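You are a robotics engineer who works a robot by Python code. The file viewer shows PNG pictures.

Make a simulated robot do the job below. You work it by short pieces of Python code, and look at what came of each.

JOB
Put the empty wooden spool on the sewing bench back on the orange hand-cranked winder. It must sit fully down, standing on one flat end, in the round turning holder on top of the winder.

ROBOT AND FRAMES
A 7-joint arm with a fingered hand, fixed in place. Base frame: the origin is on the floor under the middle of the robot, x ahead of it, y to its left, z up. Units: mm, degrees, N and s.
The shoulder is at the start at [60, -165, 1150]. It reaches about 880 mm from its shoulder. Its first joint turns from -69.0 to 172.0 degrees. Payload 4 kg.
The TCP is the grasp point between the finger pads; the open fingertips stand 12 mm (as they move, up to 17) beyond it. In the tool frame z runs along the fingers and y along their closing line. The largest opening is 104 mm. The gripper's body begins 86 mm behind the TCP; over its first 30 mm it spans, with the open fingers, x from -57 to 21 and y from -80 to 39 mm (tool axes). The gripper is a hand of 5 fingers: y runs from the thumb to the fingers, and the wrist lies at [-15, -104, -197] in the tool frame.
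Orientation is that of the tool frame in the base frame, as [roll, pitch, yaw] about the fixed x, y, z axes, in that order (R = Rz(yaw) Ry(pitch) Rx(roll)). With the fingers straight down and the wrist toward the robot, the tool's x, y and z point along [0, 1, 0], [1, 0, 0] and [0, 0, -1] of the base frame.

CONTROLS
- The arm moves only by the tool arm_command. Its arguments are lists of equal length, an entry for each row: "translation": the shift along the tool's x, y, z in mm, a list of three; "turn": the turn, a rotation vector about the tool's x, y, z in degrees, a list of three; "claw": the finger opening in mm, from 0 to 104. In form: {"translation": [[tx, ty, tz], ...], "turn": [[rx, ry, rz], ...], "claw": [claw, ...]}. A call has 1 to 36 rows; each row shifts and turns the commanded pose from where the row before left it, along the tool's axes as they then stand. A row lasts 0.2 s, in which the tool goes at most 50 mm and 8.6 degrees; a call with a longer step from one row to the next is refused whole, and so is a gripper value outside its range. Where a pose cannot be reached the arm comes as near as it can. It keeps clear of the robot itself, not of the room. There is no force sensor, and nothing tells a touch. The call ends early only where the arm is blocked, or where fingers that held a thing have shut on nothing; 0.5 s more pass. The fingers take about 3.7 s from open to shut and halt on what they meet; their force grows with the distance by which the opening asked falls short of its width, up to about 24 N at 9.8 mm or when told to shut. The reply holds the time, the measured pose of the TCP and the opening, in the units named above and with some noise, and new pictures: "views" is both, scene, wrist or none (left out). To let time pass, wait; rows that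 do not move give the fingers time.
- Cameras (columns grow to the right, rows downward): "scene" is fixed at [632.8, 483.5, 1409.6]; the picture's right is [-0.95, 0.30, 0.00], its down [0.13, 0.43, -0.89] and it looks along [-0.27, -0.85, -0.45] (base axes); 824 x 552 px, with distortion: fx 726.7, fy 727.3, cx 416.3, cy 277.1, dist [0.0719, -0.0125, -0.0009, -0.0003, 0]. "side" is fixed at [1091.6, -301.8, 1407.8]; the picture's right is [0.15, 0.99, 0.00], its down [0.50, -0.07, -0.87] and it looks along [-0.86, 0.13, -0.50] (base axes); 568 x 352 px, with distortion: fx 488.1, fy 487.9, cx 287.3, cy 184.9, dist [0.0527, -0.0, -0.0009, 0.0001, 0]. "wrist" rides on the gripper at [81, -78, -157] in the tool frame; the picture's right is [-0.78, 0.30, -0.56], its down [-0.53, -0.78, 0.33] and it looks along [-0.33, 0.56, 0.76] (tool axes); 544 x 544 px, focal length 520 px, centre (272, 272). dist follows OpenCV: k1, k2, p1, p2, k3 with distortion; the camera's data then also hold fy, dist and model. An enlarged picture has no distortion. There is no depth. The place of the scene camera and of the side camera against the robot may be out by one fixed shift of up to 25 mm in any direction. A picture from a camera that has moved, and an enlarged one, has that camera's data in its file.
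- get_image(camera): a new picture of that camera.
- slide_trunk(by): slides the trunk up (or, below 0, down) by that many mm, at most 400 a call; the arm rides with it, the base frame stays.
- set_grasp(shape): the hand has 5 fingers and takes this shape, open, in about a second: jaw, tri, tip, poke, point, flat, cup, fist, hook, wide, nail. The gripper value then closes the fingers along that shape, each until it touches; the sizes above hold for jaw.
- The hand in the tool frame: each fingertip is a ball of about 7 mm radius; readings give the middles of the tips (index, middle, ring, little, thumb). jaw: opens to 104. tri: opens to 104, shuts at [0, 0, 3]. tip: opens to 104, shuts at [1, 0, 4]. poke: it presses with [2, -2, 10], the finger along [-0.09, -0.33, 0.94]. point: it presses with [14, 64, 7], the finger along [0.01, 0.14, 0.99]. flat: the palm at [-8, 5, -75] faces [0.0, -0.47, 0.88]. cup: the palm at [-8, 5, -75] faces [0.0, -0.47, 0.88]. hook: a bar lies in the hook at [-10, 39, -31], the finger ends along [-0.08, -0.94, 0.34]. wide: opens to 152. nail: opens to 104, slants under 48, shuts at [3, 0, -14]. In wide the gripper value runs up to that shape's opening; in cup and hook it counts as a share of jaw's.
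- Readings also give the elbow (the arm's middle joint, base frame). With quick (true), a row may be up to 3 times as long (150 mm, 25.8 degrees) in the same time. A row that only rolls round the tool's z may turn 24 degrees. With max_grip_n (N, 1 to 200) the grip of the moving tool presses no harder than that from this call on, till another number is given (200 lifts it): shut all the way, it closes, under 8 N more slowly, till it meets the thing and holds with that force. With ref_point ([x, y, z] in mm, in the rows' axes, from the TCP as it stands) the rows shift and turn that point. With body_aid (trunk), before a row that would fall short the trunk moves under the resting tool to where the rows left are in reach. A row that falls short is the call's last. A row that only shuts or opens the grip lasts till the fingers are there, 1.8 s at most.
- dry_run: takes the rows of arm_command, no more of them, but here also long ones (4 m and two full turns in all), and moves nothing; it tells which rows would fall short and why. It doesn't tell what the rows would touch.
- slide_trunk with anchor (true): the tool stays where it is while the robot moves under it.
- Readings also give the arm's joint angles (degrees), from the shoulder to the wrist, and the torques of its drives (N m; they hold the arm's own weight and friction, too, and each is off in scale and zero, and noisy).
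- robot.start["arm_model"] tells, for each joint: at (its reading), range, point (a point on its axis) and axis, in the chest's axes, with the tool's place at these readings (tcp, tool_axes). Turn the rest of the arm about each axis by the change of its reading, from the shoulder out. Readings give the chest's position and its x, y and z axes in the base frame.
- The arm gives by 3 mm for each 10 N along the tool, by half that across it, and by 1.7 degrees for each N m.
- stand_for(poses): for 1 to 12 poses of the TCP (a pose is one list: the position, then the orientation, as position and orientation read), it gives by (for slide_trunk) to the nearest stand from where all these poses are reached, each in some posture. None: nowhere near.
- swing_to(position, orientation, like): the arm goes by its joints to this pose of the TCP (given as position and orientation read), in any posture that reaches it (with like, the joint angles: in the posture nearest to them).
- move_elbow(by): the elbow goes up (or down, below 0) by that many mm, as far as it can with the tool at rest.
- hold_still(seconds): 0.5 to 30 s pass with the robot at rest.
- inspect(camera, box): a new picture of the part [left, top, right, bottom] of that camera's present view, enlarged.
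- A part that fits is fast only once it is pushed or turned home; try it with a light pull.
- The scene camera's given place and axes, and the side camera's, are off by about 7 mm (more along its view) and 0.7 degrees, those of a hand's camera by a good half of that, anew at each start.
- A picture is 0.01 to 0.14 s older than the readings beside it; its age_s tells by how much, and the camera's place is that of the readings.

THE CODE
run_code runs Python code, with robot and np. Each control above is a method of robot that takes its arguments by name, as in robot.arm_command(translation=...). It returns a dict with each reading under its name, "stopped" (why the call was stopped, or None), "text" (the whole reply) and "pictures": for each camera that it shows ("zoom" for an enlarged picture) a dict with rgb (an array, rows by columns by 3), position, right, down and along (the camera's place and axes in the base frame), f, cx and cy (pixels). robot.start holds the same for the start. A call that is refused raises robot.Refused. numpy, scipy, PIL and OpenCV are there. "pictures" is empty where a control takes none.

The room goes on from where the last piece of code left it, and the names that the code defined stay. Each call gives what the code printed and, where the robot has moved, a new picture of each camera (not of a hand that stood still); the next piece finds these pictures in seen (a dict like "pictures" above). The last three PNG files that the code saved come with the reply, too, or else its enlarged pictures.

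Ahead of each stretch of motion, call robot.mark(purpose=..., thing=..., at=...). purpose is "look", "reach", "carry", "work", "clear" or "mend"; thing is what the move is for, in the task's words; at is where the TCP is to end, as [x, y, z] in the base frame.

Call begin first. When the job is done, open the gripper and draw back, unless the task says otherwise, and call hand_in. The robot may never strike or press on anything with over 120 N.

Request:
begin()

```text
The code runs in /workdir/runs/start0.
time: 0.0
position: [431.1, 139.2, 1182.8]
orientation: [-179.9, -0.1, 89.9]
grip_width: 103.7
shape: jaw
fingertips: [[6.3, 58.6, 2.7], [-11.1, 59.3, 4.4], [-28.2, 58.5, 0.4], [-43.6, 57.3, -19.5], [0.3, -59.5, 1.2]]
joint angles: [117.4, 6.7, -75.5, 100.1, -97.4, 104.7, -88.8]
joint torques: [15.03, 2.07, 7.7, -3.25, -0.71, 0.05, -0.06]
elbow: [358.8, -185.9, 1312.6]
trunk travel left (down, up): [-645.0, 265.0]
chest position: [2.4, -1.3, 1150.3]
chest axes: [[1.0, 0.0, -0.0025], [0.0, 1.0, 0.0008], [0.0025, -0.0008, 1.0]]
at 0 s; pictures: scene, wrist, side
```

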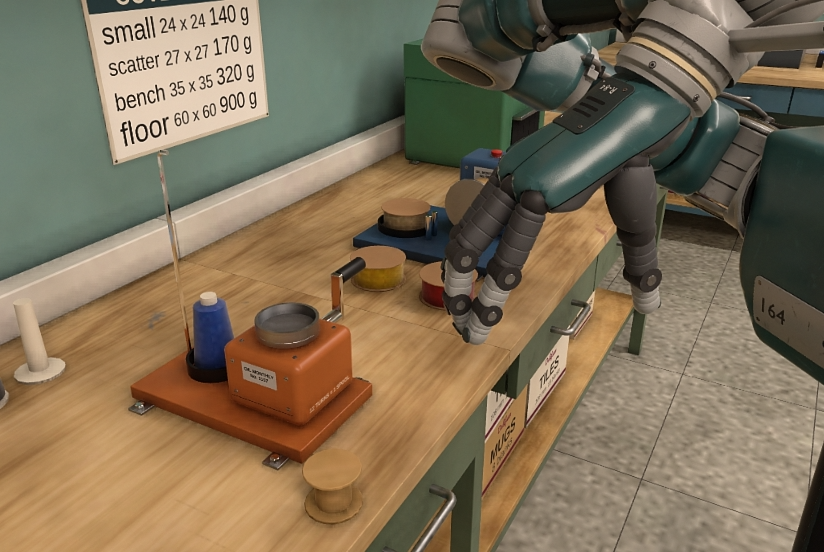

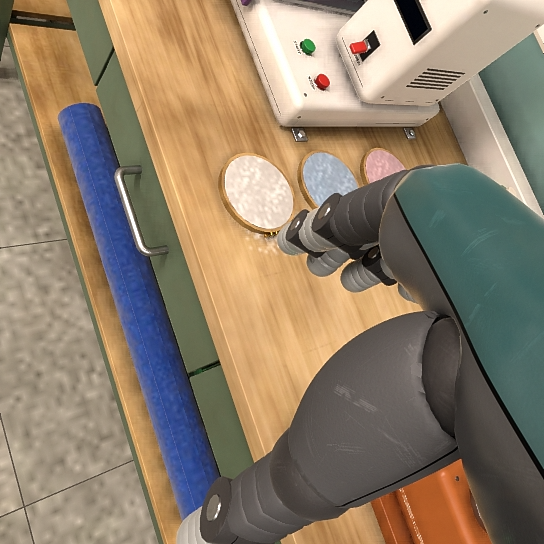

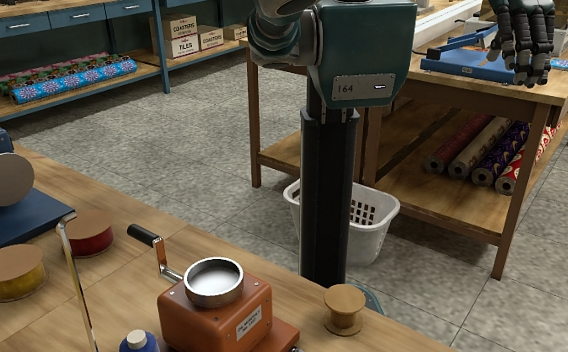

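```python
import json
print({k:v for k,v in robot.start.items() if k not in('pictures','text')})
for k,p in robot.start['pictures'].items():
    print(k,{a:b for a,b in p.items() if a!='rgb'})
from PIL import Image
Z={}
def zoom(name,cam,box):
    r=robot.inspect(camera=cam,box=box)
    p=r['pictures']['zoom']; Z[name]=p
    Image.fromarray(p['rgb']).save(name+'.png')
    print(name,p['rgb'].shape,{a:b for a,b in p.items() if a!='rgb'})
    return p
zoom('s_spool','scene',[285,435,385,535])
zoom('d_spool','side',[305,270,385,350])
zoom('s_hold','scene',[235,275,345,385]);
```

```text
{'stopped': None, 'time': 0.0, 'position': [431.1, 139.2, 1182.8], 'orientation': [-179.9, -0.1, 89.9], 'grip_width': 103.7, 'shape': 'jaw', 'fingertips': [[6.3, 58.6, 2.7], [-11.1, 59.3, 4.4], [-28.2, 58.5, 0.4], [-43.6, 57.3, -19.5], [0.3, -59.5, 1.2]], 'joint angles': [117.4, 6.7, -75.5, 100.1, -97.4, 104.7, -88.8], 'joint torques': [15.03, 2.07, 7.7, -3.25, -0.71, 0.05, -0.06], 'elbow': [358.8, -185.9, 1312.6], 'trunk travel left (down, up)': [-645.0, 265.0], 'chest position': [2.4, -1.3, 1150.3], 'chest axes': [[1.0, 0.0, -0.0025], [0.0, 1.0, 0.0008], [0.0025, -0.0008, 1.0]], 'arm_model': {'at': [117.38, 6.71, -75.5, 100.11, -97.39, 104.7, -88.77], 'range': [[-66.0, 170.0], [-23.0, 147.0], [-147.0, 147.0], [2.0, 144.0], [-164.0, 164.0], [-115.0, 115.0], [-172.0, 172.0]], 'point': [[57.2, -94.1, 0.1], [57.2, -164.1, 0.2], [147.0, -176.0, 47.0], [356.3, -184.5, 161.7], [356.2, -84.4, 191.0], [319.3, 126.1, 232.1], [352.5, 126.0, 188.3]], 'axis': [[0.0, -1.0, 0.0008], [0.462, -0.0007, -0.8869], [0.8808, -0.1165, 0.459], [-0.4733, -0.248, 0.8453], [-0.1697, 0.9672, 0.1888], [-0.7963, -0.0218, -0.6045], [0.6046, -0.0008, -0.7965]], 'slides': [False, False, False, False, False, False, False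], 'tcp': [424.4, 140.9, 35.2], 'tool_axes': [[0.0002, 1.0, -0.0009], [1.0, -0.0002, 0.0035], [0.0035, -0.0009, -1.0]]}}
scene {'position': array([ 632.8,  483.5, 1409.6]), 'right': array([-0.955 ,  0.2966,  0.    ]), 'down': array([ 0.1329,  0.4277, -0.8941]), 'along': array([-0.2652, -0.8538, -0.4479]), 'f': 726.7, 'cx': 416.3, 'cy': 277.1, 'fy': 727.3, 'dist': array([ 0.0719, -0.0125, -0.0009, -0.0003,  0.    ]), 'model': 'radial', 'age_s': 0.1}
wrist {'position': array([ 354. ,  219.6, 1341.3]), 'right': array([ 0.2969, -0.7768,  0.5553]), 'down': array([-0.777 , -0.5345, -0.3324]), 'along': array([ 0.5551, -0.3327, -0.7623]), 'f': 520.4, 'cx': 272.0, 'cy': 272.0, 'age_s': 0.095}
side {'position': array([1091.6, -301.8, 1407.8]), 'right': array([0.1494, 0.9888, 0.    ]), 'down': array([ 0.4955, -0.0749, -0.8654]), 'along': array([-0.8556,  0.1293, -0.5012]), 'f': 488.1, 'cx': 287.3, 'cy': 184.9, 'fy': 487.9, 'dist': array([ 0.0527, -0.    , -0.0009,  0.0001,  0.    ]), 'model': 'radial', 'age_s': 0.093}
s_spool (549, 824, 3) {'position': array([ 632.8,  483.5, 1409.6]), 'right': array([-0.955 ,  0.2966,  0.    ]), 'down': array([ 0.1329,  0.4277, -0.8941]), 'along': array([-0.2652, -0.8538, -0.4479]), 'f': 4045.6, 'cx': 861.7, 'cy': -873.9, 'age_s': 0.1}
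d_spool (351, 568, 3) {'position': array([1091.6, -301.8, 1407.8]), 'right': array([0.1494, 0.9888, 0.    ]), 'down': array([ 0.4955, -0.0749, -0.8654]), 'along': array([-0.8556,  0.1293, -0.5012]), 'f': 2156.5, 'cx': 29.9, 'cy': -375.2, 'age_s': 0.093}
s_hold (549, 824, 3) {'position': array([ 632.8,  483.5, 1409.6]), 'right': array([-0.955 ,  0.2966,  0.    ]), 'down': array([ 0.1329,  0.4277, -0.8941]), 'along': array([-0.2652, -0.8538, -0.4479]), 'f': 3638.7, 'cx': 1041.9, 'cy': 10.3, 'age_s': 0.1}
at 0 s; pictures: s_spool.png, d_spool.png, s_hold.png
```

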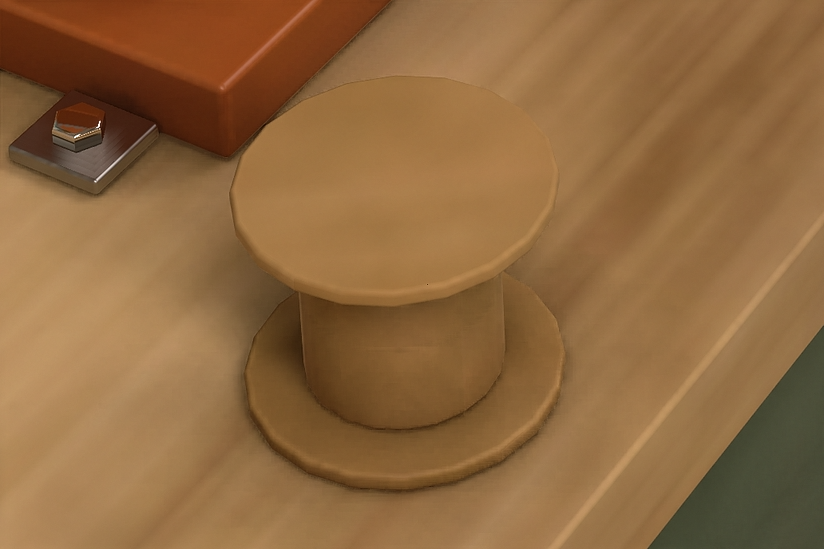

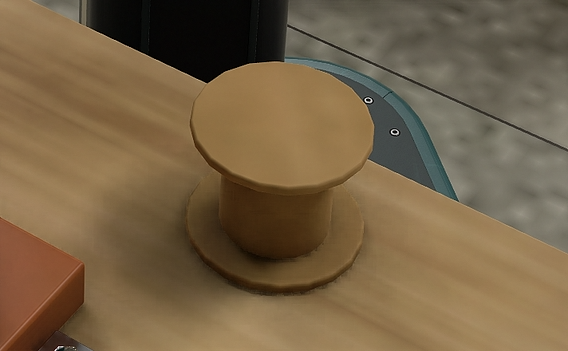

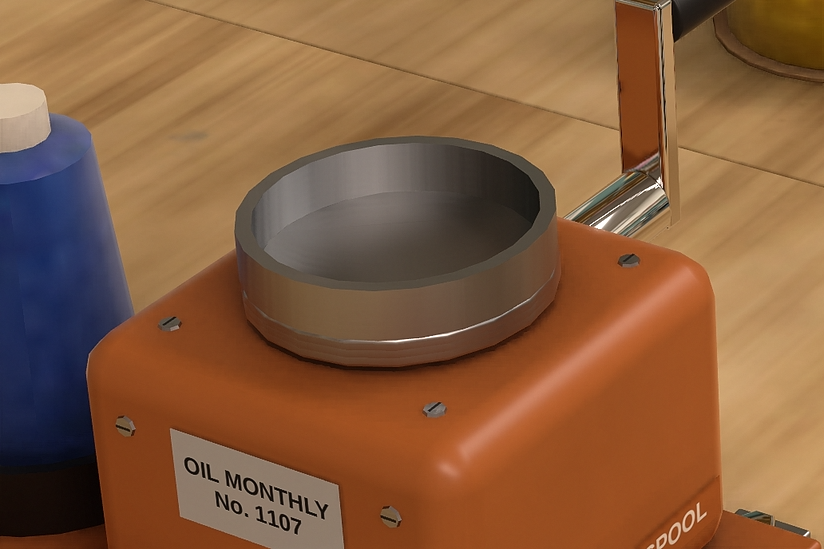

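```python
zoom('d_hold','side',[175,245,255,320])
zoom('s_winder','scene',[120,220,420,540])
zoom('d_winder','side',[40,190,380,352]);
```

```text
d_hold (351, 568, 3) {'position': array([1091.6, -301.8, 1407.8]), 'right': array([0.1494, 0.9888, 0.    ]), 'down': array([ 0.4955, -0.0749, -0.8654]), 'along': array([-0.8556,  0.1293, -0.5012]), 'f': 2292.2, 'cx': 622.3, 'cy': -281.7, 'age_s': 0.093}
s_winder (549, 824, 3) {'position': array([ 632.8,  483.5, 1409.6]), 'right': array([-0.955 ,  0.2966,  0.    ]), 'down': array([ 0.1329,  0.4277, -0.8941]), 'along': array([-0.2652, -0.8538, -0.4479]), 'f': 1256.8, 'cx': 661.9, 'cy': 98.5, 'age_s': 0.1}
d_winder (351, 568, 3) {'position': array([1091.6, -301.8, 1407.8]), 'right': array([0.1494, 0.9888, 0.    ]), 'down': array([ 0.4955, -0.0749, -0.8654]), 'along': array([-0.8556,  0.1293, -0.5012]), 'f': 823.4, 'cx': 411.8, 'cy': 39.2, 'age_s': 0.093}
at 0 s; pictures: d_hold.png, s_winder.png, d_winder.png
```

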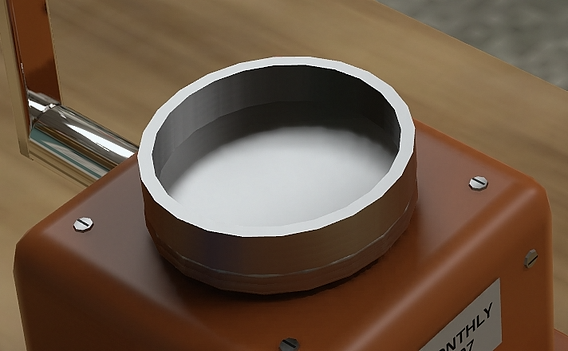

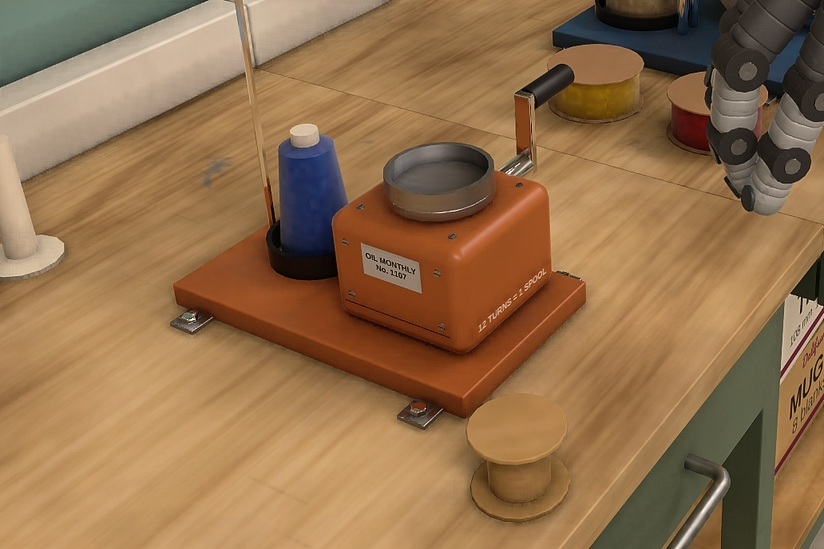

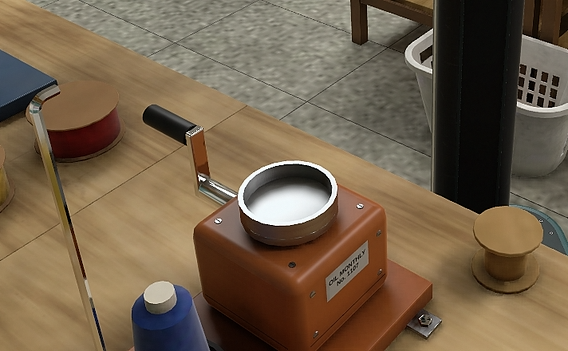

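```python
import cv2
from scipy.optimize import least_squares
from scipy.spatial.transform import Rotation as Rot
def axes(p): return np.array([p['right'],p['down'],p['along']],float)
def ray(p,uv):
    x=(uv[0]-p['cx'])/p['f']; y=(uv[1]-p['cy'])/p.get('fy',p['f'])
    if 'dist' in p:
        x,y=cv2.undistortPoints(np.array([[[x,y]]],float),np.eye(3),np.array(p['dist'],float))[0,0]
    d=np.array([x,y,1.])@axes(p); return np.array(p['position'],float),d/np.linalg.norm(d)
def proj(p,X):
    X=np.atleast_2d(X); c=(X-p['position'])@axes(p).T
    x=c[:,0]/c[:,2]; y=c[:,1]/c[:,2]
    if 'dist' in p:
        k1,k2,p1,p2,k3=p['dist']; r2=x*x+y*y; s=1+k1*r2+k2*r2*r2
        x,y=x*s+2*p1*x*y+p2*(r2+2*x*x), y*s+p1*(r2+2*y*y)+2*p2*x*y
    return np.c_[x*p['f']+p['cx'],y*p.get('fy',p['f'])+p['cy']]
def tri(*obs):
    A=np.zeros((3,3));b=np.zeros(3);R=[ray(p,uv) for p,uv in obs]
    for o,d in R:
        M=np.eye(3)-np.outer(d,d);A+=M;b+=M@o
    X=np.linalg.solve(A,b)
    return X.round(1),[round(float(np.linalg.norm(np.cross(X-o,d))),1) for o,d in R]
def onz(p,uv,z):
    o,d=ray(p,uv); return o+d*(z-o[2])/d[2]
print('spool top',tri((Z['s_spool'],(394.5,184)),(Z['d_spool'],(282.5,124))))
print('spool bot',tri((Z['s_spool'],(405.5,378)),(Z['d_spool'],(275.5,228))))
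print('holder',tri((Z['s_hold'],(395.5,212.5)),(Z['d_hold'],(277,146.5))))
for a,b in [((434,409),(479,182)),((170,323),(290,345))]:
    print('screw',tri((Z['s_hold'],a),(Z['d_hold'],b)))
print('bolt',tri((Z['s_winder'],(419,406)),(Z['d_winder'],(425,319))))
print('cone',tri((Z['s_winder'],(304,129)),(Z['d_winder'],(159,292))))
print('crank top',tri((Z['s_winder'],(524,94)),(Z['d_winder'],(195,130))))
S=robot.start['pictures']
print('guide top',tri((S['scene'],(162,152)),(S['side'],(67,216))))
print('fingers')
def Rm(o): return Rot.from_euler('xyz',o,degrees=True).as_matrix()
R0=Rm(robot.start['orientation']);P0=np.array(robot.start['position'])
T=np.array(robot.start['fingertips'])@R0.T+P0
print(T)
for k in S: print(k,proj(S[k],T).round(1))
```

```text
spool top (array([ 538.5, -128. ,  872.1]), [0.5, 0.5])
spool bot (array([ 539. , -127.9,  822.1]), [0.8, 0.8])
holder (array([ 552.3, -325.1,  953.4]), [0.5, 0.5])
screw (array([ 553.4, -265.1,  932.2]), [0.3, 0.3])
screw (array([ 610.8, -324.6,  931.1]), [1.2, 1.2])
bolt (array([ 592.3, -215.4,  830.3]), [1.7, 1.7])
cone (array([ 643.4, -420.1,  951. ]), [1.4, 1.4])
crank top (array([ 471.4, -404.4,  966. ]), [1.2, 1.2])
guide top (array([ 670.7, -451.4, 1142.8]), [2.1, 2.1])
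fingers
[[ 489.7061132   145.40260382 1180.00872771]
 [ 490.37278053  128.00440946 1178.27714244]
 [ 489.54990701  110.8988619  1182.2486814 ]
 [ 488.35770401   95.466207   1202.12383712]
 [ 371.59861379  139.60576276 1181.70437413]]
scene [[477.9 347.7]
 [466.3 335.7]
 [458.  316.6]
 [452.2 277.6]
 [648.3 311.6]]
wrist [[291.5 243.6]
 [319.7 265.6]
 [353.3 284.6]
 [410.4 291.3]
 [202.  542.4]]
side [[541.7  87.6]
 [529.7  89.7]
 [518.3  87.5]
 [510.7  73.6]
 [494.1  62.8]]
at 0 s; pictures: none, as the robot has not moved
```

```python
from PIL import ImageDraw
def overlay(p,name,pts=(),balls=(),curves=(),r=7):
    im=Image.fromarray(p['rgb']).copy();d=ImageDraw.Draw(im)
    for X in balls:
        u,v=proj(p,X)[0]; rr=r*p['f']/((X-p['position'])@p['along'])
        d.ellipse([u-rr,v-rr,u+rr,v+rr],outline=(255,0,0)); d.ellipse([u-1,v-1,u+1,v+1],fill=(255,0,0))
    for X in pts:
        u,v=proj(p,X)[0]; d.ellipse([u-2,v-2,u+2,v+2],fill=(0,255,0))
    for C in curves:
        uv=proj(p,C)
        for u,v in uv: d.point([u,v],fill=(0,255,255))
    im.save(name+'.png')
zoom('s_f0','scene',[425,220,685,370]);overlay(Z['s_f0'],'s_f0',balls=T)
zoom('d_f0','side',[470,20,568,105]);overlay(Z['d_f0'],'d_f0',balls=T)
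overlay(S['wrist'],'w0',balls=T)
```

```text
s_f0 (549, 824, 3) {'position': array([ 632.8,  483.5, 1409.6]), 'right': array([-0.955 ,  0.2966,  0.    ]), 'down': array([ 0.1329,  0.4277, -0.8941]), 'along': array([-0.2652, -0.8538, -0.4479]), 'f': 2324.8, 'cx': -28.0, 'cy': 217.4, 'age_s': 0.1}
d_f0 (351, 568, 3) {'position': array([1091.6, -301.8, 1407.8]), 'right': array([0.1494, 0.9888, 0.    ]), 'down': array([ 0.4955, -0.0749, -0.8654]), 'along': array([-0.8556,  0.1293, -0.5012]), 'f': 2034.0, 'cx': -665.7, 'cy': 677.4, 'age_s': 0.093}
at 0 s; pictures: s_f0.png, d_f0.png, w0.png
```

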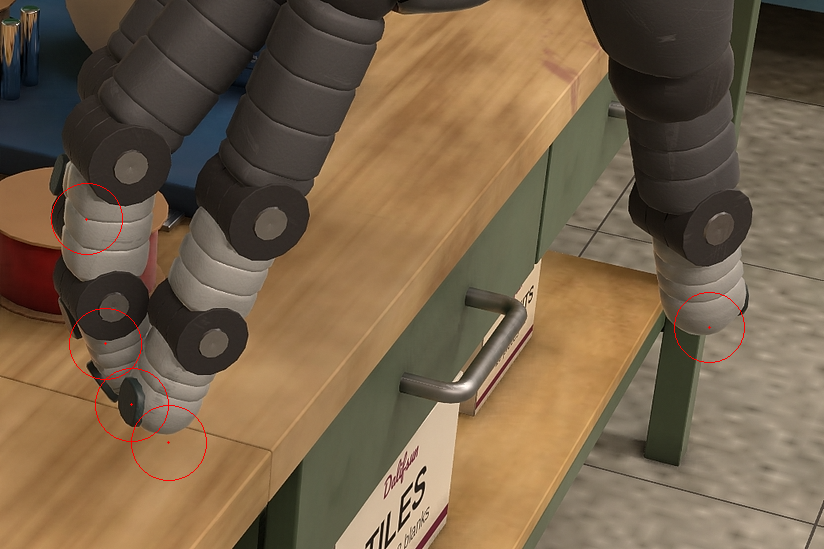

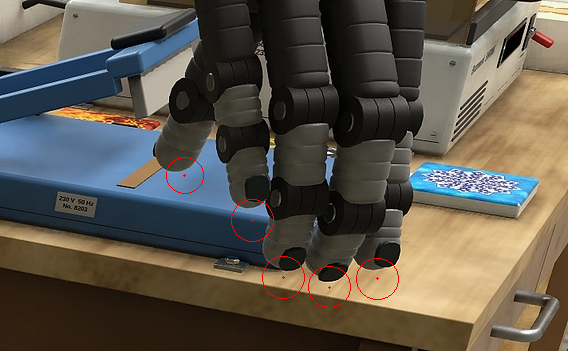

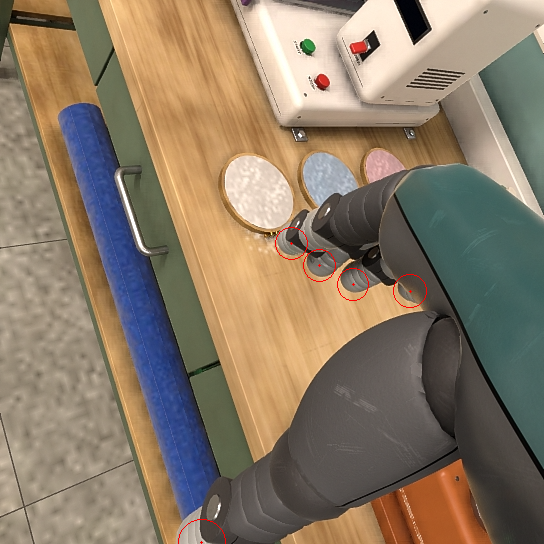

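```python
for n,i,a,b in [('index',0,(166,401),(377,249)),('thumb',4,(703,299),(176,151))]:
    X,e=tri((Z['s_f0'],a),(Z['d_f0'],b)); print(n,X,e,'true-seen',(T[i]-X).round(1))
def circ(c,r,n=200,nrm=None):
    t=np.linspace(0,2*np.pi,n,endpoint=False)
    C=np.c_[r*np.cos(t),r*np.sin(t),0*t]
    if nrm is not None: C=C@Rot.from_rotvec([nrm[0],nrm[1],0],degrees=True).as_matrix().T
    return C+np.array(c)
def fitcirc(obs,x0):
    def res(x):
        out=[]
        for p,pts in obs:
            for uv in pts:
                X=onz(p,uv,x[2]); out.append(np.hypot(*(X[:2]-x[:2]))-x[3])
        return out
    r=least_squares(res,x0); return r.x.round(1),np.round(r.fun,1)
sp=fitcirc([(Z['s_spool'],[(231,190),(558,178),(400,75),(380,293),(300,97),(500,97),(280,268),(500,255)]),(Z['d_spool'],[(191,118),(374,126),(280,61),(285,187)])],[538,-128,872,32]);print(sp)
ho=fitcirc([(Z['s_hold'],[(236,215),(556,200),(410,136),(385,290)]),(Z['d_hold'],[(138,155),(415,135),(285,57),(270,237)])],[552,-325,953,40]);print(ho)
hi=fitcirc([(Z['s_hold'],[(251,217),(541,203),(410,142),(385,282)]),(Z['d_hold'],[(152,155),(401,135),(285,65),(270,227)])],[552,-325,953,40]);print(hi)
overlay(Z['s_spool'],'a',curves=[circ(sp[0][:3],sp[0][3]),circ(sp[0][:3]-[0,0,3],sp[0][3]),circ(sp[0][:3]-[0,0,51],sp[0][3]),circ(sp[0][:3]-[0,0,48],21)])
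overlay(Z['s_hold'],'b',curves=[circ(ho[0][:3],ho[0][3]),circ(hi[0][:3],hi[0][3]),circ(hi[0][:3]-[0,0,14],hi[0][3])])
overlay(Z['d_hold'],'c',curves=[circ(ho[0][:3],ho[0][3]),circ(hi[0][:3],hi[0][3]),circ(hi[0][:3]-[0,0,14],hi[0][3])])
for uv in [(352,550),(515,358),(610,235)]: print('edge',onz(S['scene'],uv,821))
for uv in [(0,340),(400,152)]: print('back',onz(S['scene'],uv,821))
print('crank end',tri((Z['s_winder'],(566,73)),(Z['d_winder'],(148,113))))
```

```text
index [ 489.4  143.5 1189.2] [1.2, 1.2] true-seen [ 0.3  1.9 -9.2]
thumb [ 370.6  135.7 1188.5] [2.5, 2.5] true-seen [ 1.   3.9 -6.8]
(array([ 538.7, -128.4,  873.3,   31.6]), array([-0.6,  0.9, -0.4, -0.4,  0.5, -0.5, -0.9, -0.6,  0.2,  1.2, -0.2,
        0.9]))
(array([ 552.2, -324.9,  954.5,   40.2]), array([-0.6,  0.1, -0.8, -1.4,  0.6,  1.1,  0.2,  0.8]))
(array([ 552.1, -325. ,  954.5,   36.3]), array([-0.5,  0.2, -0.5, -1.1,  0.3,  0.9, -0. ,  0.7]))
edge [533.1286142  -60.18700291 821.        ]
edge [ 224.13793348 -340.57362691  821.        ]
edge [-148.26207754 -703.80174971  821.        ]
back [ 948.89660759 -621.87835406  821.        ]
back [   99.90210263 -1382.7771441    821.        ]
crank end (array([ 425.9, -452. ,  957.2]), [1.8, 1.8])
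at 0 s; pictures: a.png, b.png, c.png
```

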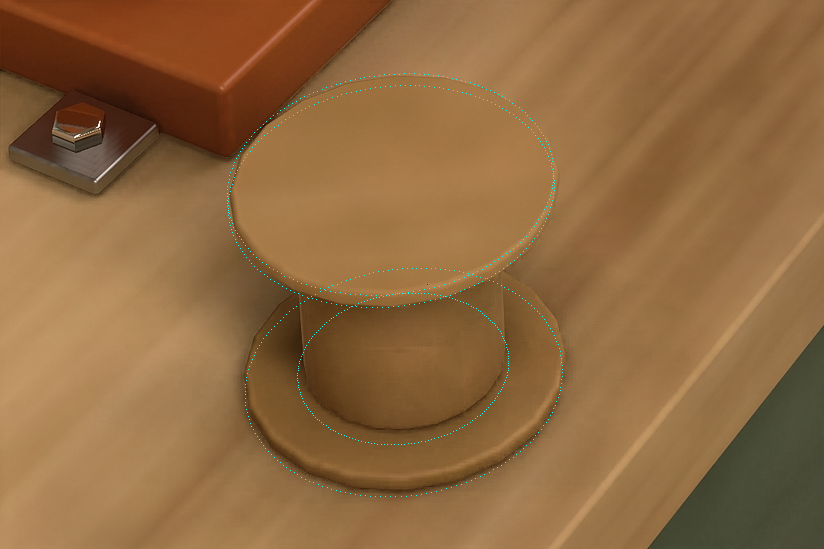

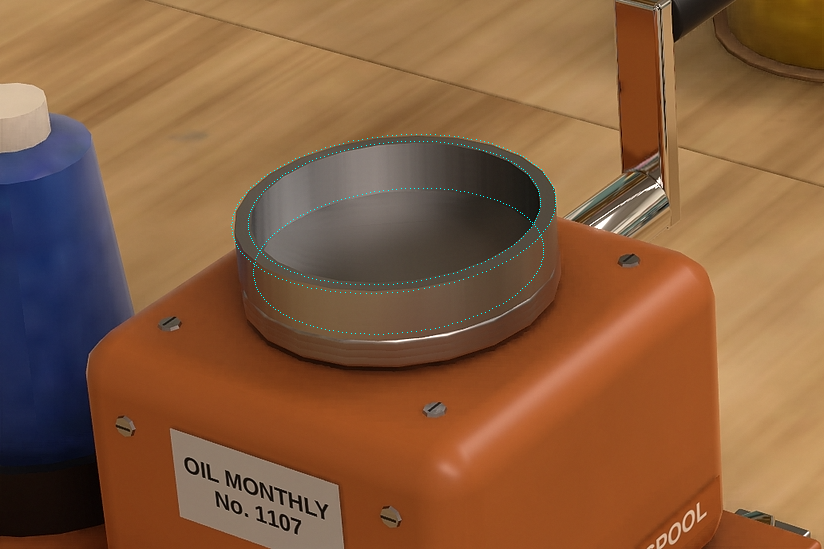

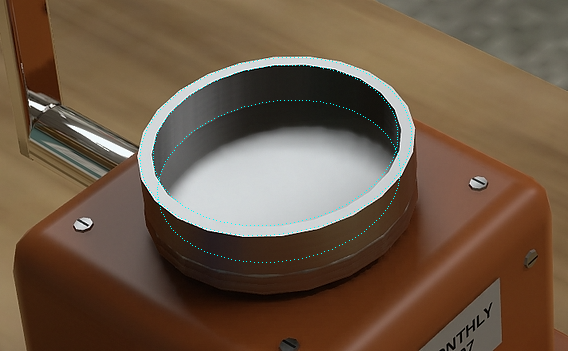

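```python
SH=np.array([0.6,2.9,-8.0])
last=robot.start
Rg=Rm([180,0,90])
def rows_from(P,R,poses):
    tr=[];tu=[]
    for Q,RQ in poses:
        tr.append((R.T@(Q-P)).tolist()); tu.append(Rot.from_matrix(R.T@RQ).as_rotvec(degrees=True).tolist()); P,R=Q,RQ
    return tr,tu
def ease(n):
    t=np.arange(1,n+1)/n; return 0.5-0.5*np.cos(np.pi*t)
def line(P,R,Q,RQ,n):
    rv=Rot.from_matrix(R.T@RQ).as_rotvec()
    return [(P+(Q-P)*s,R@Rot.from_rotvec(rv*s).as_matrix()) for s in ease(n)]
pre=np.array([539.3,-123.0,905.])
way=[(pre,Rg),(np.array([539.3,-123,858.]),Rg),(np.array([539.3,-140,1010.]),Rg),(np.array([553,-320,1010.]),Rg),(np.array([553,-320,975.]),Rg),(np.array([540,-300,1090.]),Rg)]
tr,tu=rows_from(P0,R0,way)
print(robot.dry_run(translation=tr,turn=tu,claw=[90]*len(tr))['text'])
tr,tu=rows_from(P0,R0,line(P0,R0,pre,Rg,14))
print(np.linalg.norm(tr,axis=1).round(1))
print(robot.dry_run(translation=tr,turn=tu,claw=[90]*len(tr)))
print(robot.stand_for(poses=[list(p)+[180,0,90] for p,_ in way])['text'])
```

```text
every row is in reach
fingertips at the last pose, as now bent (base frame): [[597.0, -293.0, 1089.0], [598.0, -310.0, 1088.0], [598.0, -327.0, 1092.0], [596.0, -342.0, 1111.0], [480.0, -299.0, 1090.0]]
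[ 5.  14.7 23.7 31.4 37.6 42.  44.2 44.2 42.  37.6 31.4 23.7 14.7  5. ]
{'stopped': None, 'text': 'every row is in reach\nfingertips at the last pose, as now bent (base frame): [[596.0, -117.0, 903.0], [597.0, -134.0, 902.0], [597.0, -151.0, 907.0], [595.0, -165.0, 926.0], [479.0, -123.0, 904.0]]', 'every row is in reach': '', 'fingertips at the last pose, as now bent (base frame)': [[596.0, -117.0, 903.0], [597.0, -134.0, 902.0], [597.0, -151.0, 907.0], [595.0, -165.0, 926.0], [479.0, -123.0, 904.0]], 'pictures': {}}
by: 0.0
at 0 s; pictures: scene, wrist, side
```

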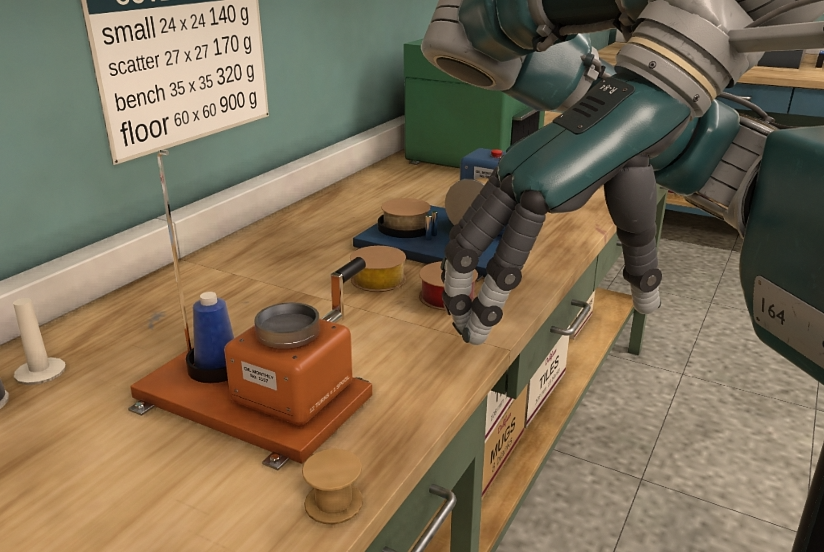

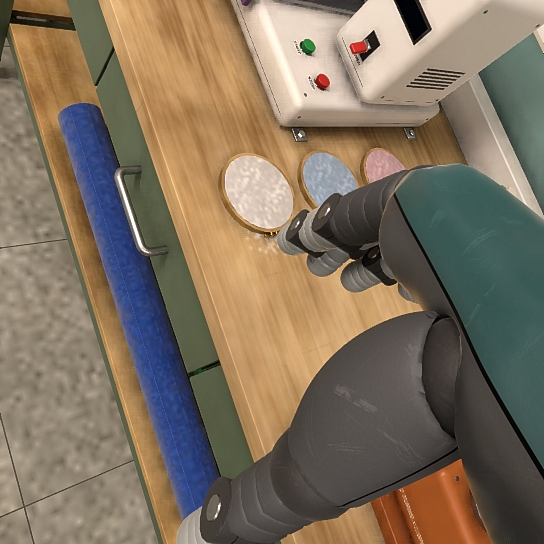

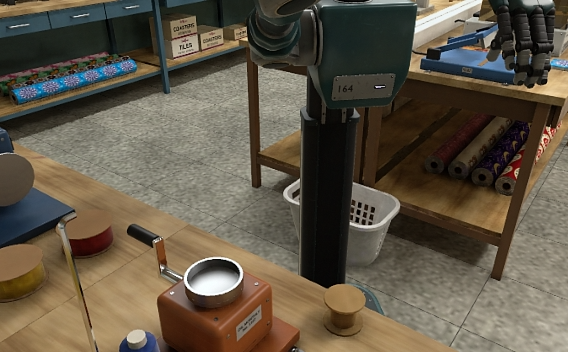

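```python
pre=np.array([539.3,-123.0,908.])
robot.mark(purpose='reach',thing='empty wooden spool',at=[539,-123,860])
r=robot.set_grasp(shape='tri');print(r['text'])
P=np.array(r['position']);R=Rm(r['orientation'])
tr,tu=rows_from(P,R,line(P,R,pre,Rg,14))
last=robot.arm_command(translation=tr,turn=tu,claw=np.linspace(103,88,14).tolist())
print(last['text'])
def tips(r): return np.array(r['fingertips'])@Rm(r['orientation']).T+np.array(r['position'])
T1=tips(last);r1=last
zoom('s_f1','scene',[255,380,415,535]);overlay(Z['s_f1'],'s_f1',balls=T1-SH)
zoom('d_f1','side',[295,235,395,345]);overlay(Z['d_f1'],'d_f1',balls=T1-SH)
```

```text
time: 0.9
position: [430.8, 139.5, 1182.7]
orientation: [-179.9, -0.2, 89.9]
grip_width: 102.3
shape: tri
fingertips: [[7.8, 58.0, 3.6], [-8.9, 58.7, 4.0], [-24.4, -8.0, -50.0], [-36.0, -9.1, -55.4], [0.3, -59.5, 1.2]]
joint angles: [117.4, 6.7, -75.5, 100.1, -97.4, 104.7, -88.7]
joint torques: [15.39, 1.55, 7.54, -3.36, -0.71, 0.1, -0.06]
elbow: [360.6, -186.4, 1310.8]
trunk travel left (down, up): [-645.0, 265.0]
chest position: [2.4, -1.3, 1150.3]
chest axes: [[1.0, 0.0, -0.0024], [0.0, 1.0, 0.0008], [0.0024, -0.0008, 1.0]]
time: 4.8
position: [537.1, -122.2, 910.4]
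orientation: [179.9, 0.1, 90.1]
grip_width: 87.3
shape: tri
fingertips: [[9.2, 50.6, 4.4], [-8.5, 51.1, 4.8], [-24.8, -6.9, -55.0], [-36.2, -8.5, -62.5], [0.3, -52.0, 3.4]]
joint angles: [97.7, 50.5, -106.7, 118.3, -128.1, 66.9, -101.5]
joint torques: [15.2, -0.92, 8.55, -1.21, -0.53, -0.12, -0.1]
elbow: [290.8, -416.3, 1174.4]
joints allow a turn about the tool's z of: [300.0, -40.0]
trunk travel left (down, up): [-645.0, 265.0]
chest position: [3.1, -2.5, 1149.7]
chest axes: [[1.0, 0.0, -0.0025], [0.0, 1.0, 0.0026], [0.0025, -0.0026, 1.0]]
s_f1 (549, 824, 3) {'position': array([ 632.8,  483.5, 1409.6]), 'right': array([-0.955 ,  0.2966,  0.    ]), 'down': array([ 0.1329,  0.4277, -0.8941]), 'along': array([-0.2652, -0.8538, -0.4479]), 'f': 2602.9, 'cx': 701.6, 'cy': -366.7, 'age_s': 0.1}
d_f1 (351, 568, 3) {'position': array([1091.6, -301.8, 1407.8]), 'right': array([0.1494, 0.9888, 0.    ]), 'down': array([ 0.4955, -0.0749, -0.8654]), 'along': array([-0.8556,  0.1293, -0.5012]), 'f': 1565.7, 'cx': 99.4, 'cy': -160.4, 'age_s': 0.093}
at 5 s; pictures: scene, wrist, side, s_f1.png, d_f1.png
```

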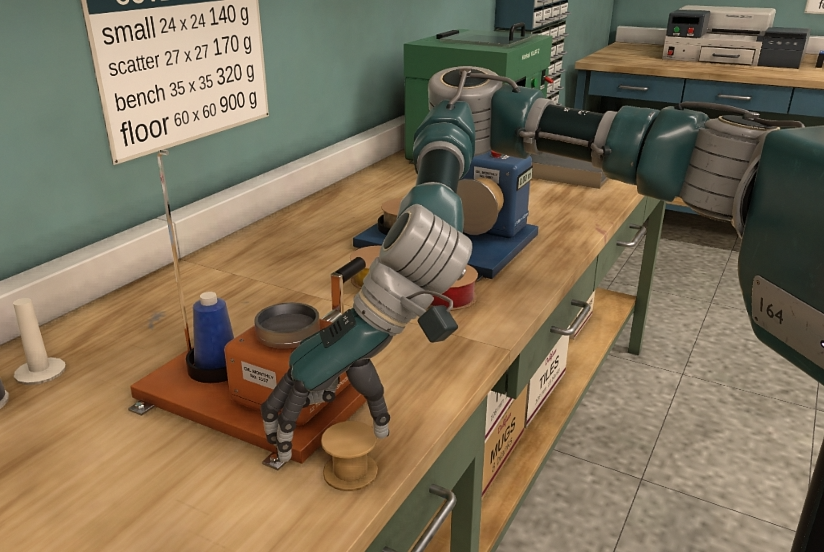

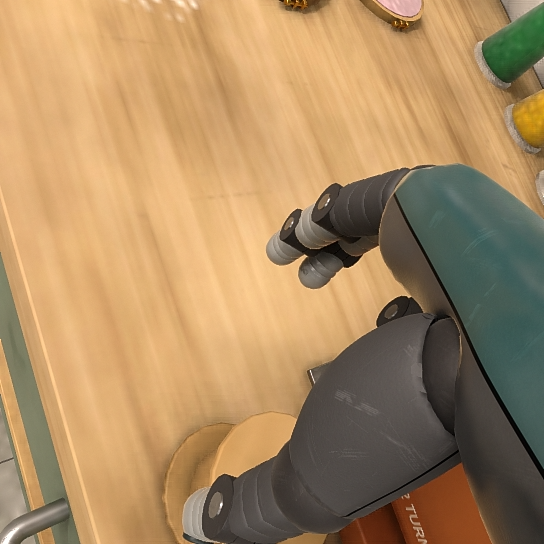

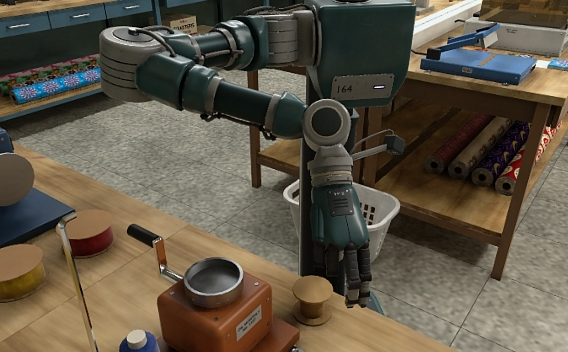

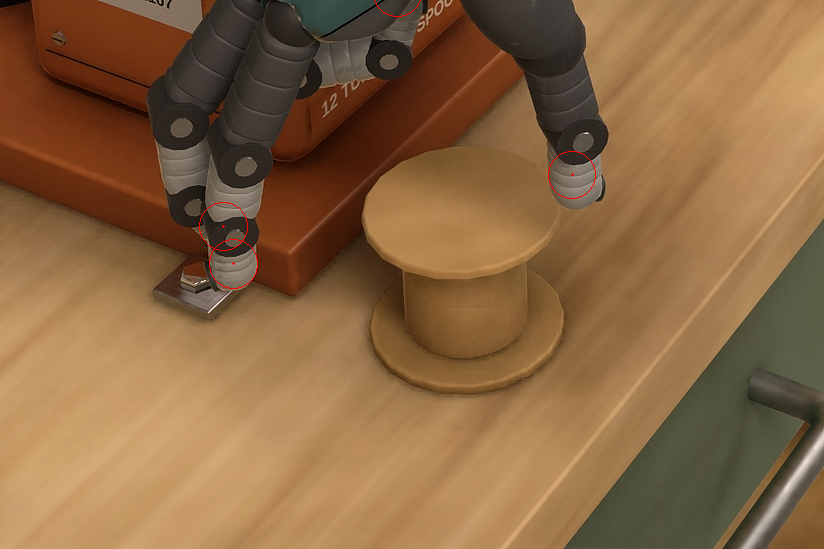

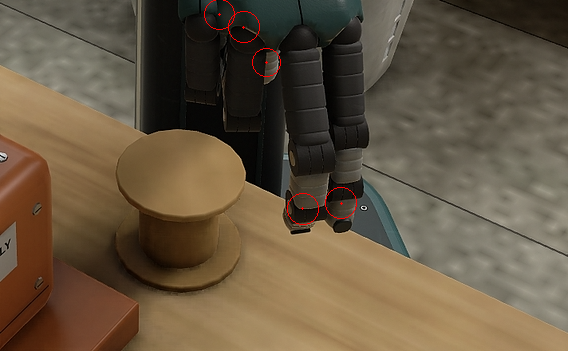

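```python
W1=seen['wrist']
zoom('s_spool2','scene',[300,405,400,500])
zoom('d_spool2','side',[275,262,350,337])
zoom('w_spool2','wrist',[140,350,350,544])
print('spool top',tri((Z['s_f1'],(461,209)),(Z['d_f1'],(181,173))))
print(T1)
```

```text
s_spool2 (549, 824, 3) {'position': array([ 632.8,  483.5, 1409.6]), 'right': array([-0.955 ,  0.2966,  0.    ]), 'down': array([ 0.1329,  0.4277, -0.8941]), 'along': array([-0.2652, -0.8538, -0.4479]), 'f': 4245.1, 'cx': 797.5, 'cy': -744.3, 'age_s': 0.1}
d_spool2 (351, 568, 3) {'position': array([1091.6, -301.8, 1407.8]), 'right': array([0.1494, 0.9888, 0.    ]), 'down': array([ 0.4955, -0.0749, -0.8654]), 'along': array([-0.8556,  0.1293, -0.5012]), 'f': 2300.0, 'cx': 165.4, 'cy': -363.0, 'age_s': 0.093}
w_spool2 (544, 544, 3) {'position': array([ 459. ,  -40.4, 1068.7]), 'right': array([ 0.298 , -0.7747,  0.5577]), 'down': array([-0.7759, -0.5369, -0.3314]), 'along': array([ 0.5561, -0.3339, -0.7611]), 'f': 1348.2, 'cx': 341.9, 'cy': -160.6, 'age_s': 0.095}
spool top (array([ 509.8, -172.7,  870.8]), [0.2, 0.2])
[[ 587.69148143 -112.91922643  906.07226986]
 [ 588.22307152 -130.61899523  905.70403606]
 [ 530.14714468 -146.91616299  965.43107386]
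 [ 528.55393349 -158.30585858  972.94815523]
 [ 485.10557954 -121.99683999  906.90872982]]
at 5 s; pictures: s_spool2.png, d_spool2.png, w_spool2.png
```

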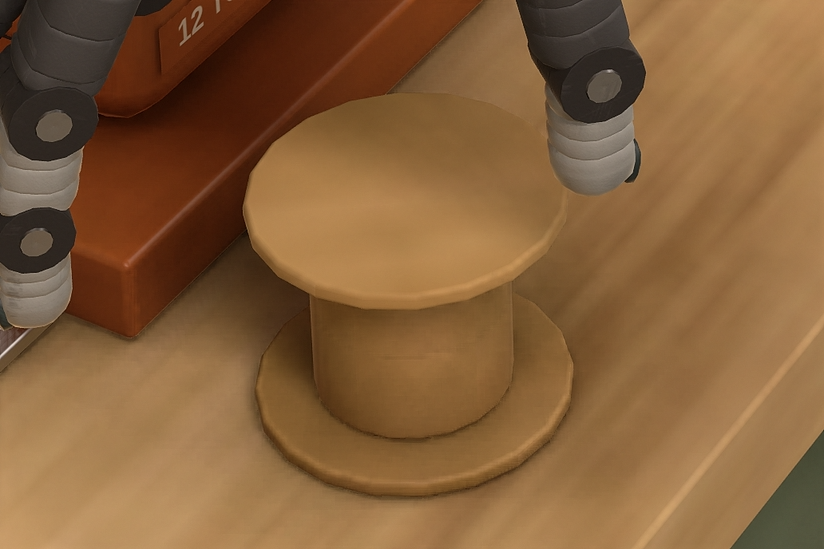

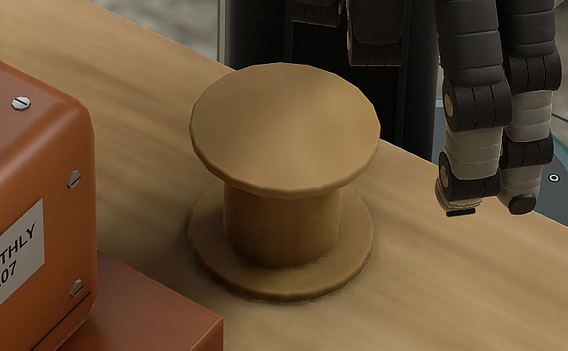

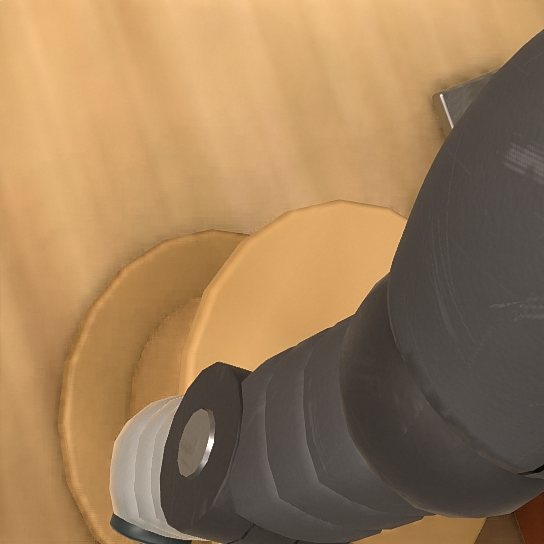

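```python
zoom('s_h','scene',[250,350,400,470])
zoom('d_h','side',[305,230,385,315])
print('spool top',tri((Z['s_spool2'],(405.5,196)),(Z['d_spool2'],(285,126))))
sp2=fitcirc([(Z['s_spool2'],[(244,203),(566,198),(410,92),(400,298),(300,123),(500,108)]),(Z['d_spool2'],[(190,123),(380,128),(283,63),(285,190)])],[510,-173,872,32]);print(sp2)
wp=Z['w_spool2']
top=[(185,370),(192,322),(204,290),(248,236),(292,211),(340,200),(390,208)]
bot=[(60,425),(66,362),(88,310),(122,268),(165,242),(213,229),(68,480),(92,535)]
def fit_fixed_r(p,pts,rad,x0):
    r=least_squares(lambda x:[np.hypot(*(onz(p,uv,x[2])[:2]-x[:2]))-rad for uv in pts],x0);return r.x.round(1),r.fun.round(1)
def fit_fixed_z(p,pts,z,x0):
    r=least_squares(lambda x:[np.hypot(*(onz(p,uv,z)[:2]-x[:2]))-x[2] for uv in pts],x0);return r.x.round(1),r.fun.round(1)
for z in (860,865,870,875):
    print(z,fit_fixed_z(wp,top,z-1.5,[510,-170,31]),fit_fixed_z(wp,bot,z-48,[510,-170,31]))
```

```text
s_h (549, 824, 3) {'position': array([ 632.8,  483.5, 1409.6]), 'right': array([-0.955 ,  0.2966,  0.    ]), 'down': array([ 0.1329,  0.4277, -0.8941]), 'along': array([-0.2652, -0.8538, -0.4479]), 'f': 3343.7, 'cx': 830.2, 'cy': -333.9, 'age_s': 0.1}
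d_h (351, 568, 3) {'position': array([1091.6, -301.8, 1407.8]), 'right': array([0.1494, 0.9888, 0.    ]), 'down': array([ 0.4955, -0.0749, -0.8654]), 'along': array([-0.8556,  0.1293, -0.5012]), 'f': 2021.9, 'cx': 45.5, 'cy': -186.5, 'age_s': 0.093}
spool top (array([ 509.7, -172.6,  870.7]), [0.0, 0.0])
(array([ 509.6, -172.7,  871.5,   31.7]), array([-0.1,  0. , -0.1, -0.5, -0.1, -0.3,  0.6,  0.7, -0.1, -0.1]))
860 (array([ 514.7, -172.7,   33.8]), array([-0.5,  0.3,  0.5,  0. , -0.4, -0.2,  0.3])) (array([ 513.9, -172.1,   33.8]), array([-0.1,  0.2,  0.1,  0. , -0.4,  0.2, -0.1,  0.1]))
865 (array([ 513.4, -169.6,   33. ]), array([-0.5,  0.3,  0.5,  0. , -0.4, -0.2,  0.3])) (array([ 512.8, -169.6,   33.2]), array([-0.1,  0.2,  0.1,  0. , -0.3,  0.2, -0.1,  0.1]))
870 (array([ 512.1, -166.4,   32.2]), array([-0.5,  0.3,  0.5,  0. , -0.4, -0.2,  0.3])) (array([ 511.7, -167. ,   32.5]), array([-0.1,  0.2,  0.1,  0. , -0.3,  0.2, -0.1,  0.1]))
875 (array([ 510.7, -163.3,   31.4]), array([-0.5,  0.3,  0.5,  0. , -0.4, -0.2,  0.3])) (array([ 510.7, -164.4,   31.9]), array([-0.1,  0.2,  0.1,  0. , -0.3,  0.2, -0.1,  0.1]))
at 5 s; pictures: s_h.png, d_h.png
```

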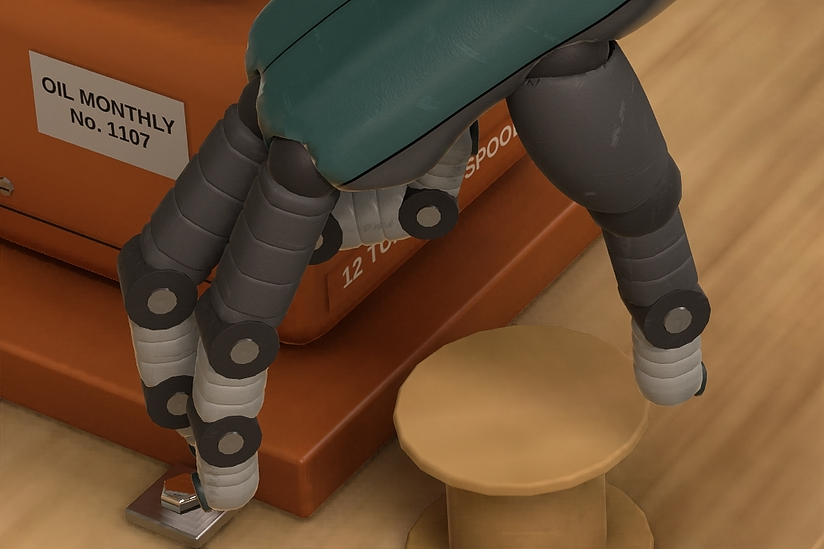

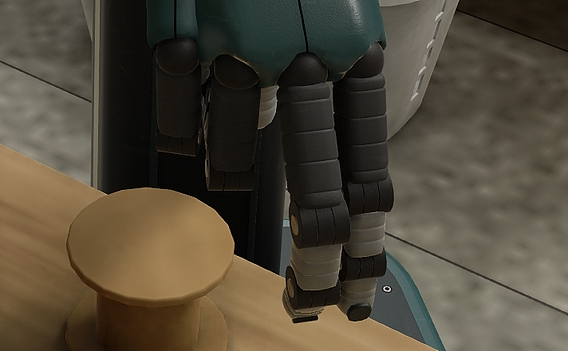

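```python
X,e=tri((Z['s_h'],(229,482)),(Z['d_h'],(357,300)));print('index',X,e,T1[0]-X)
SH1=T1[0]-X
print('thumb pred',proj(Z['s_h'],T1[4]-SH1),'seen (668,374)')
print('mid pred',proj(Z['d_h'],T1[1]-SH1))
print('ring PIP',tri((Z['s_h'],(314,232)),(Z['d_h'],(231,168))))
R1=Rm(r1['orientation']);P1=np.array(r1['position'])
for n,a,b in [('ring PIP',(312,228),(231,168)),('idx PIP',(238,338),(370,190)),('idx DIP',(226,430),(364,258))]:
    X,e=tri((Z['s_h'],a),(Z['d_h'],b)); print(n,e,(R1.T@(X+SH1-P1)).round(1))
print('winder corner',tri((Z['s_hold'],(447,474)),(Z['d_hold'],(549,212))))
print('base corner',tri((Z['s_spool2'],(129,266)),(Z['d_spool2'],(222,318))))
zoom('w_f','wrist',[250,190,360,300]);overlay(Z['w_f'],'w_f',balls=T1)
overlay(Z['w_spool2'],'w_t',balls=T1)
overlay(Z['s_h'],'s_h2',balls=T1-SH1)
```

```text
index [ 588.4 -117.1  909.6] [1.8, 1.8] [-0.70851857  4.18077357 -3.52773014]
thumb pred [[657.44754058 374.92871674]] seen (668,374)
mid pred [[304.97086055 303.09736486]]
ring PIP (array([ 559. , -155.7,  946.8]), [0.3, 0.3])
ring PIP [0.0, 0.0] [-29.7  21.7 -33.6]
idx PIP [0.5, 0.5] [ 12.7  45.  -38.5]
idx DIP [0.9, 0.9] [ 11.2  49.5 -12.7]
winder corner (array([ 555.7, -245.4,  923.3]), [3.5, 3.5])
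base corner (array([ 561.9, -203.6,  840.3]), [1.0, 1.0])
w_f (544, 544, 3) {'position': array([ 459. ,  -40.4, 1068.7]), 'right': array([ 0.298 , -0.7747,  0.5577]), 'down': array([-0.7759, -0.5369, -0.3314]), 'along': array([ 0.5561, -0.3339, -0.7611]), 'f': 2573.8, 'cx': 108.8, 'cy': 405.5, 'age_s': 0.095}
at 5 s; pictures: w_f.png, w_t.png, s_h2.png
```

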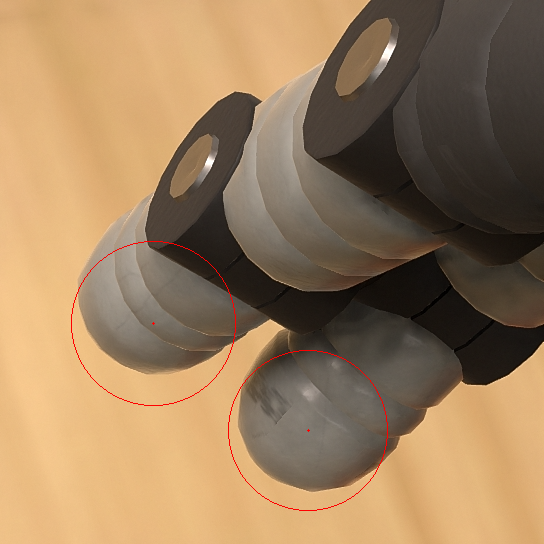

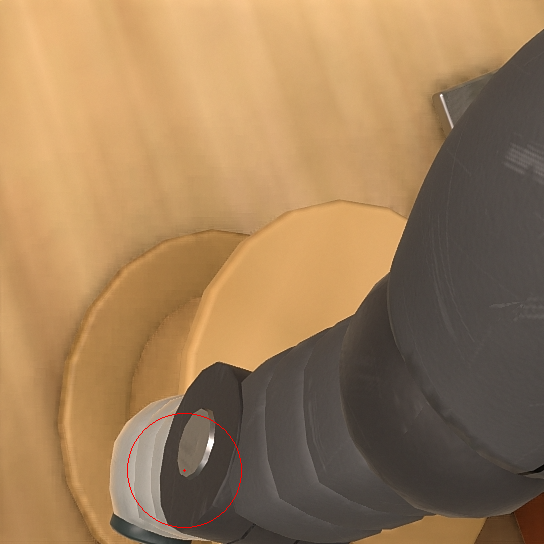

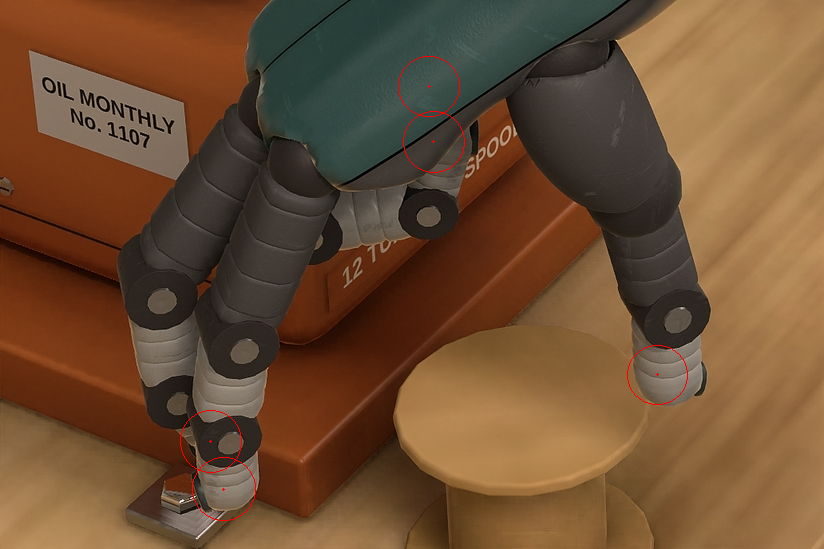

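```python
G=np.array([511.3,-168.4,864.5])
robot.mark(purpose='reach',thing='empty wooden spool',at=G.tolist())
def bez(pts,n):
    from math import comb
    pts=np.array(pts,float);k=len(pts)-1
    u=np.linspace(0,1,400)
    C=sum(comb(k,i)*((1-u)**(k-i)*u**i)[:,None]*pts[i] for i in range(k+1))
    L=np.r_[0,np.cumsum(np.linalg.norm(np.diff(C,axis=0),axis=1))]
    return np.array([[np.interp(s*L[-1],L,C[:,j]) for j in range(3)] for s in ease(n)])
P=np.array(last['position']);R=Rm(last['orientation'])
path=bez([P,[G[0],G[1],910],[G[0],G[1],908],G],10);print(path.round(1))
tr,tu=rows_from(P,R,[(q,Rg) for q in path])
last=robot.arm_command(translation=tr,turn=tu,claw=[88]*10)
print(last['text']);T2=tips(last);r2=last
zoom('s_g','scene',[285,385,415,500]);overlay(Z['s_g'],'s_g',balls=T2-SH1)
zoom('d_g','side',[270,250,355,337]);overlay(Z['d_g'],'d_g',balls=T2-SH1)
```

```text
[[ 536.  -124.1  910.4]
 [ 533.  -129.6  910.3]
 [ 528.2 -138.1  910.1]
 [ 522.3 -148.8  909.2]
 [ 515.9 -160.2  905.6]
 [ 512.1 -166.9  894.9]
 [ 511.4 -168.2  882.7]
 [ 511.3 -168.4  872.9]
 [ 511.3 -168.4  866.7]
 [ 511.3 -168.4  864.5]]
time: 7.3
position: [511.7, -170.4, 865.0]
orientation: [179.9, 0.0, 90.1]
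grip_width: 87.3
shape: tri
fingertips: [[9.2, 50.6, 4.4], [-8.5, 51.1, 4.8], [-24.8, -6.9, -55.0], [-36.2, -8.5, -62.5], [0.3, -52.0, 3.4]]
joint angles: [92.4, 59.4, -109.4, 121.9, -136.2, 62.0, -102.2]
joint torques: [13.28, -0.99, 7.97, -0.24, -0.77, -0.17, 0.01]
elbow: [247.8, -447.7, 1150.2]
joints allow a turn about the tool's z of: [310.0, -40.0]
trunk travel left (down, up): [-645.0, 265.0]
chest position: [2.8, -2.9, 1149.7]
chest axes: [[1.0, 0.0, -0.0022], [0.0, 1.0, 0.003], [0.0022, -0.003, 1.0]]
s_g (549, 824, 3) {'position': array([ 632.8,  483.5, 1409.6]), 'right': array([-0.955 ,  0.2966,  0.    ]), 'down': array([ 0.1329,  0.4277, -0.8941]), 'along': array([-0.2652, -0.8538, -0.4479]), 'f': 3503.4, 'cx': 730.3, 'cy': -518.2, 'age_s': 0.091}
d_g (351, 568, 3) {'position': array([1091.6, -301.8, 1407.8]), 'right': array([0.1494, 0.9888, 0.    ]), 'down': array([ 0.4955, -0.0749, -0.8654]), 'along': array([-0.8556,  0.1293, -0.5012]), 'f': 1980.7, 'cx': 181.9, 'cy': -263.8, 'age_s': 0.117}
at 7 s; pictures: scene, wrist, side, s_g.png, d_g.png
```

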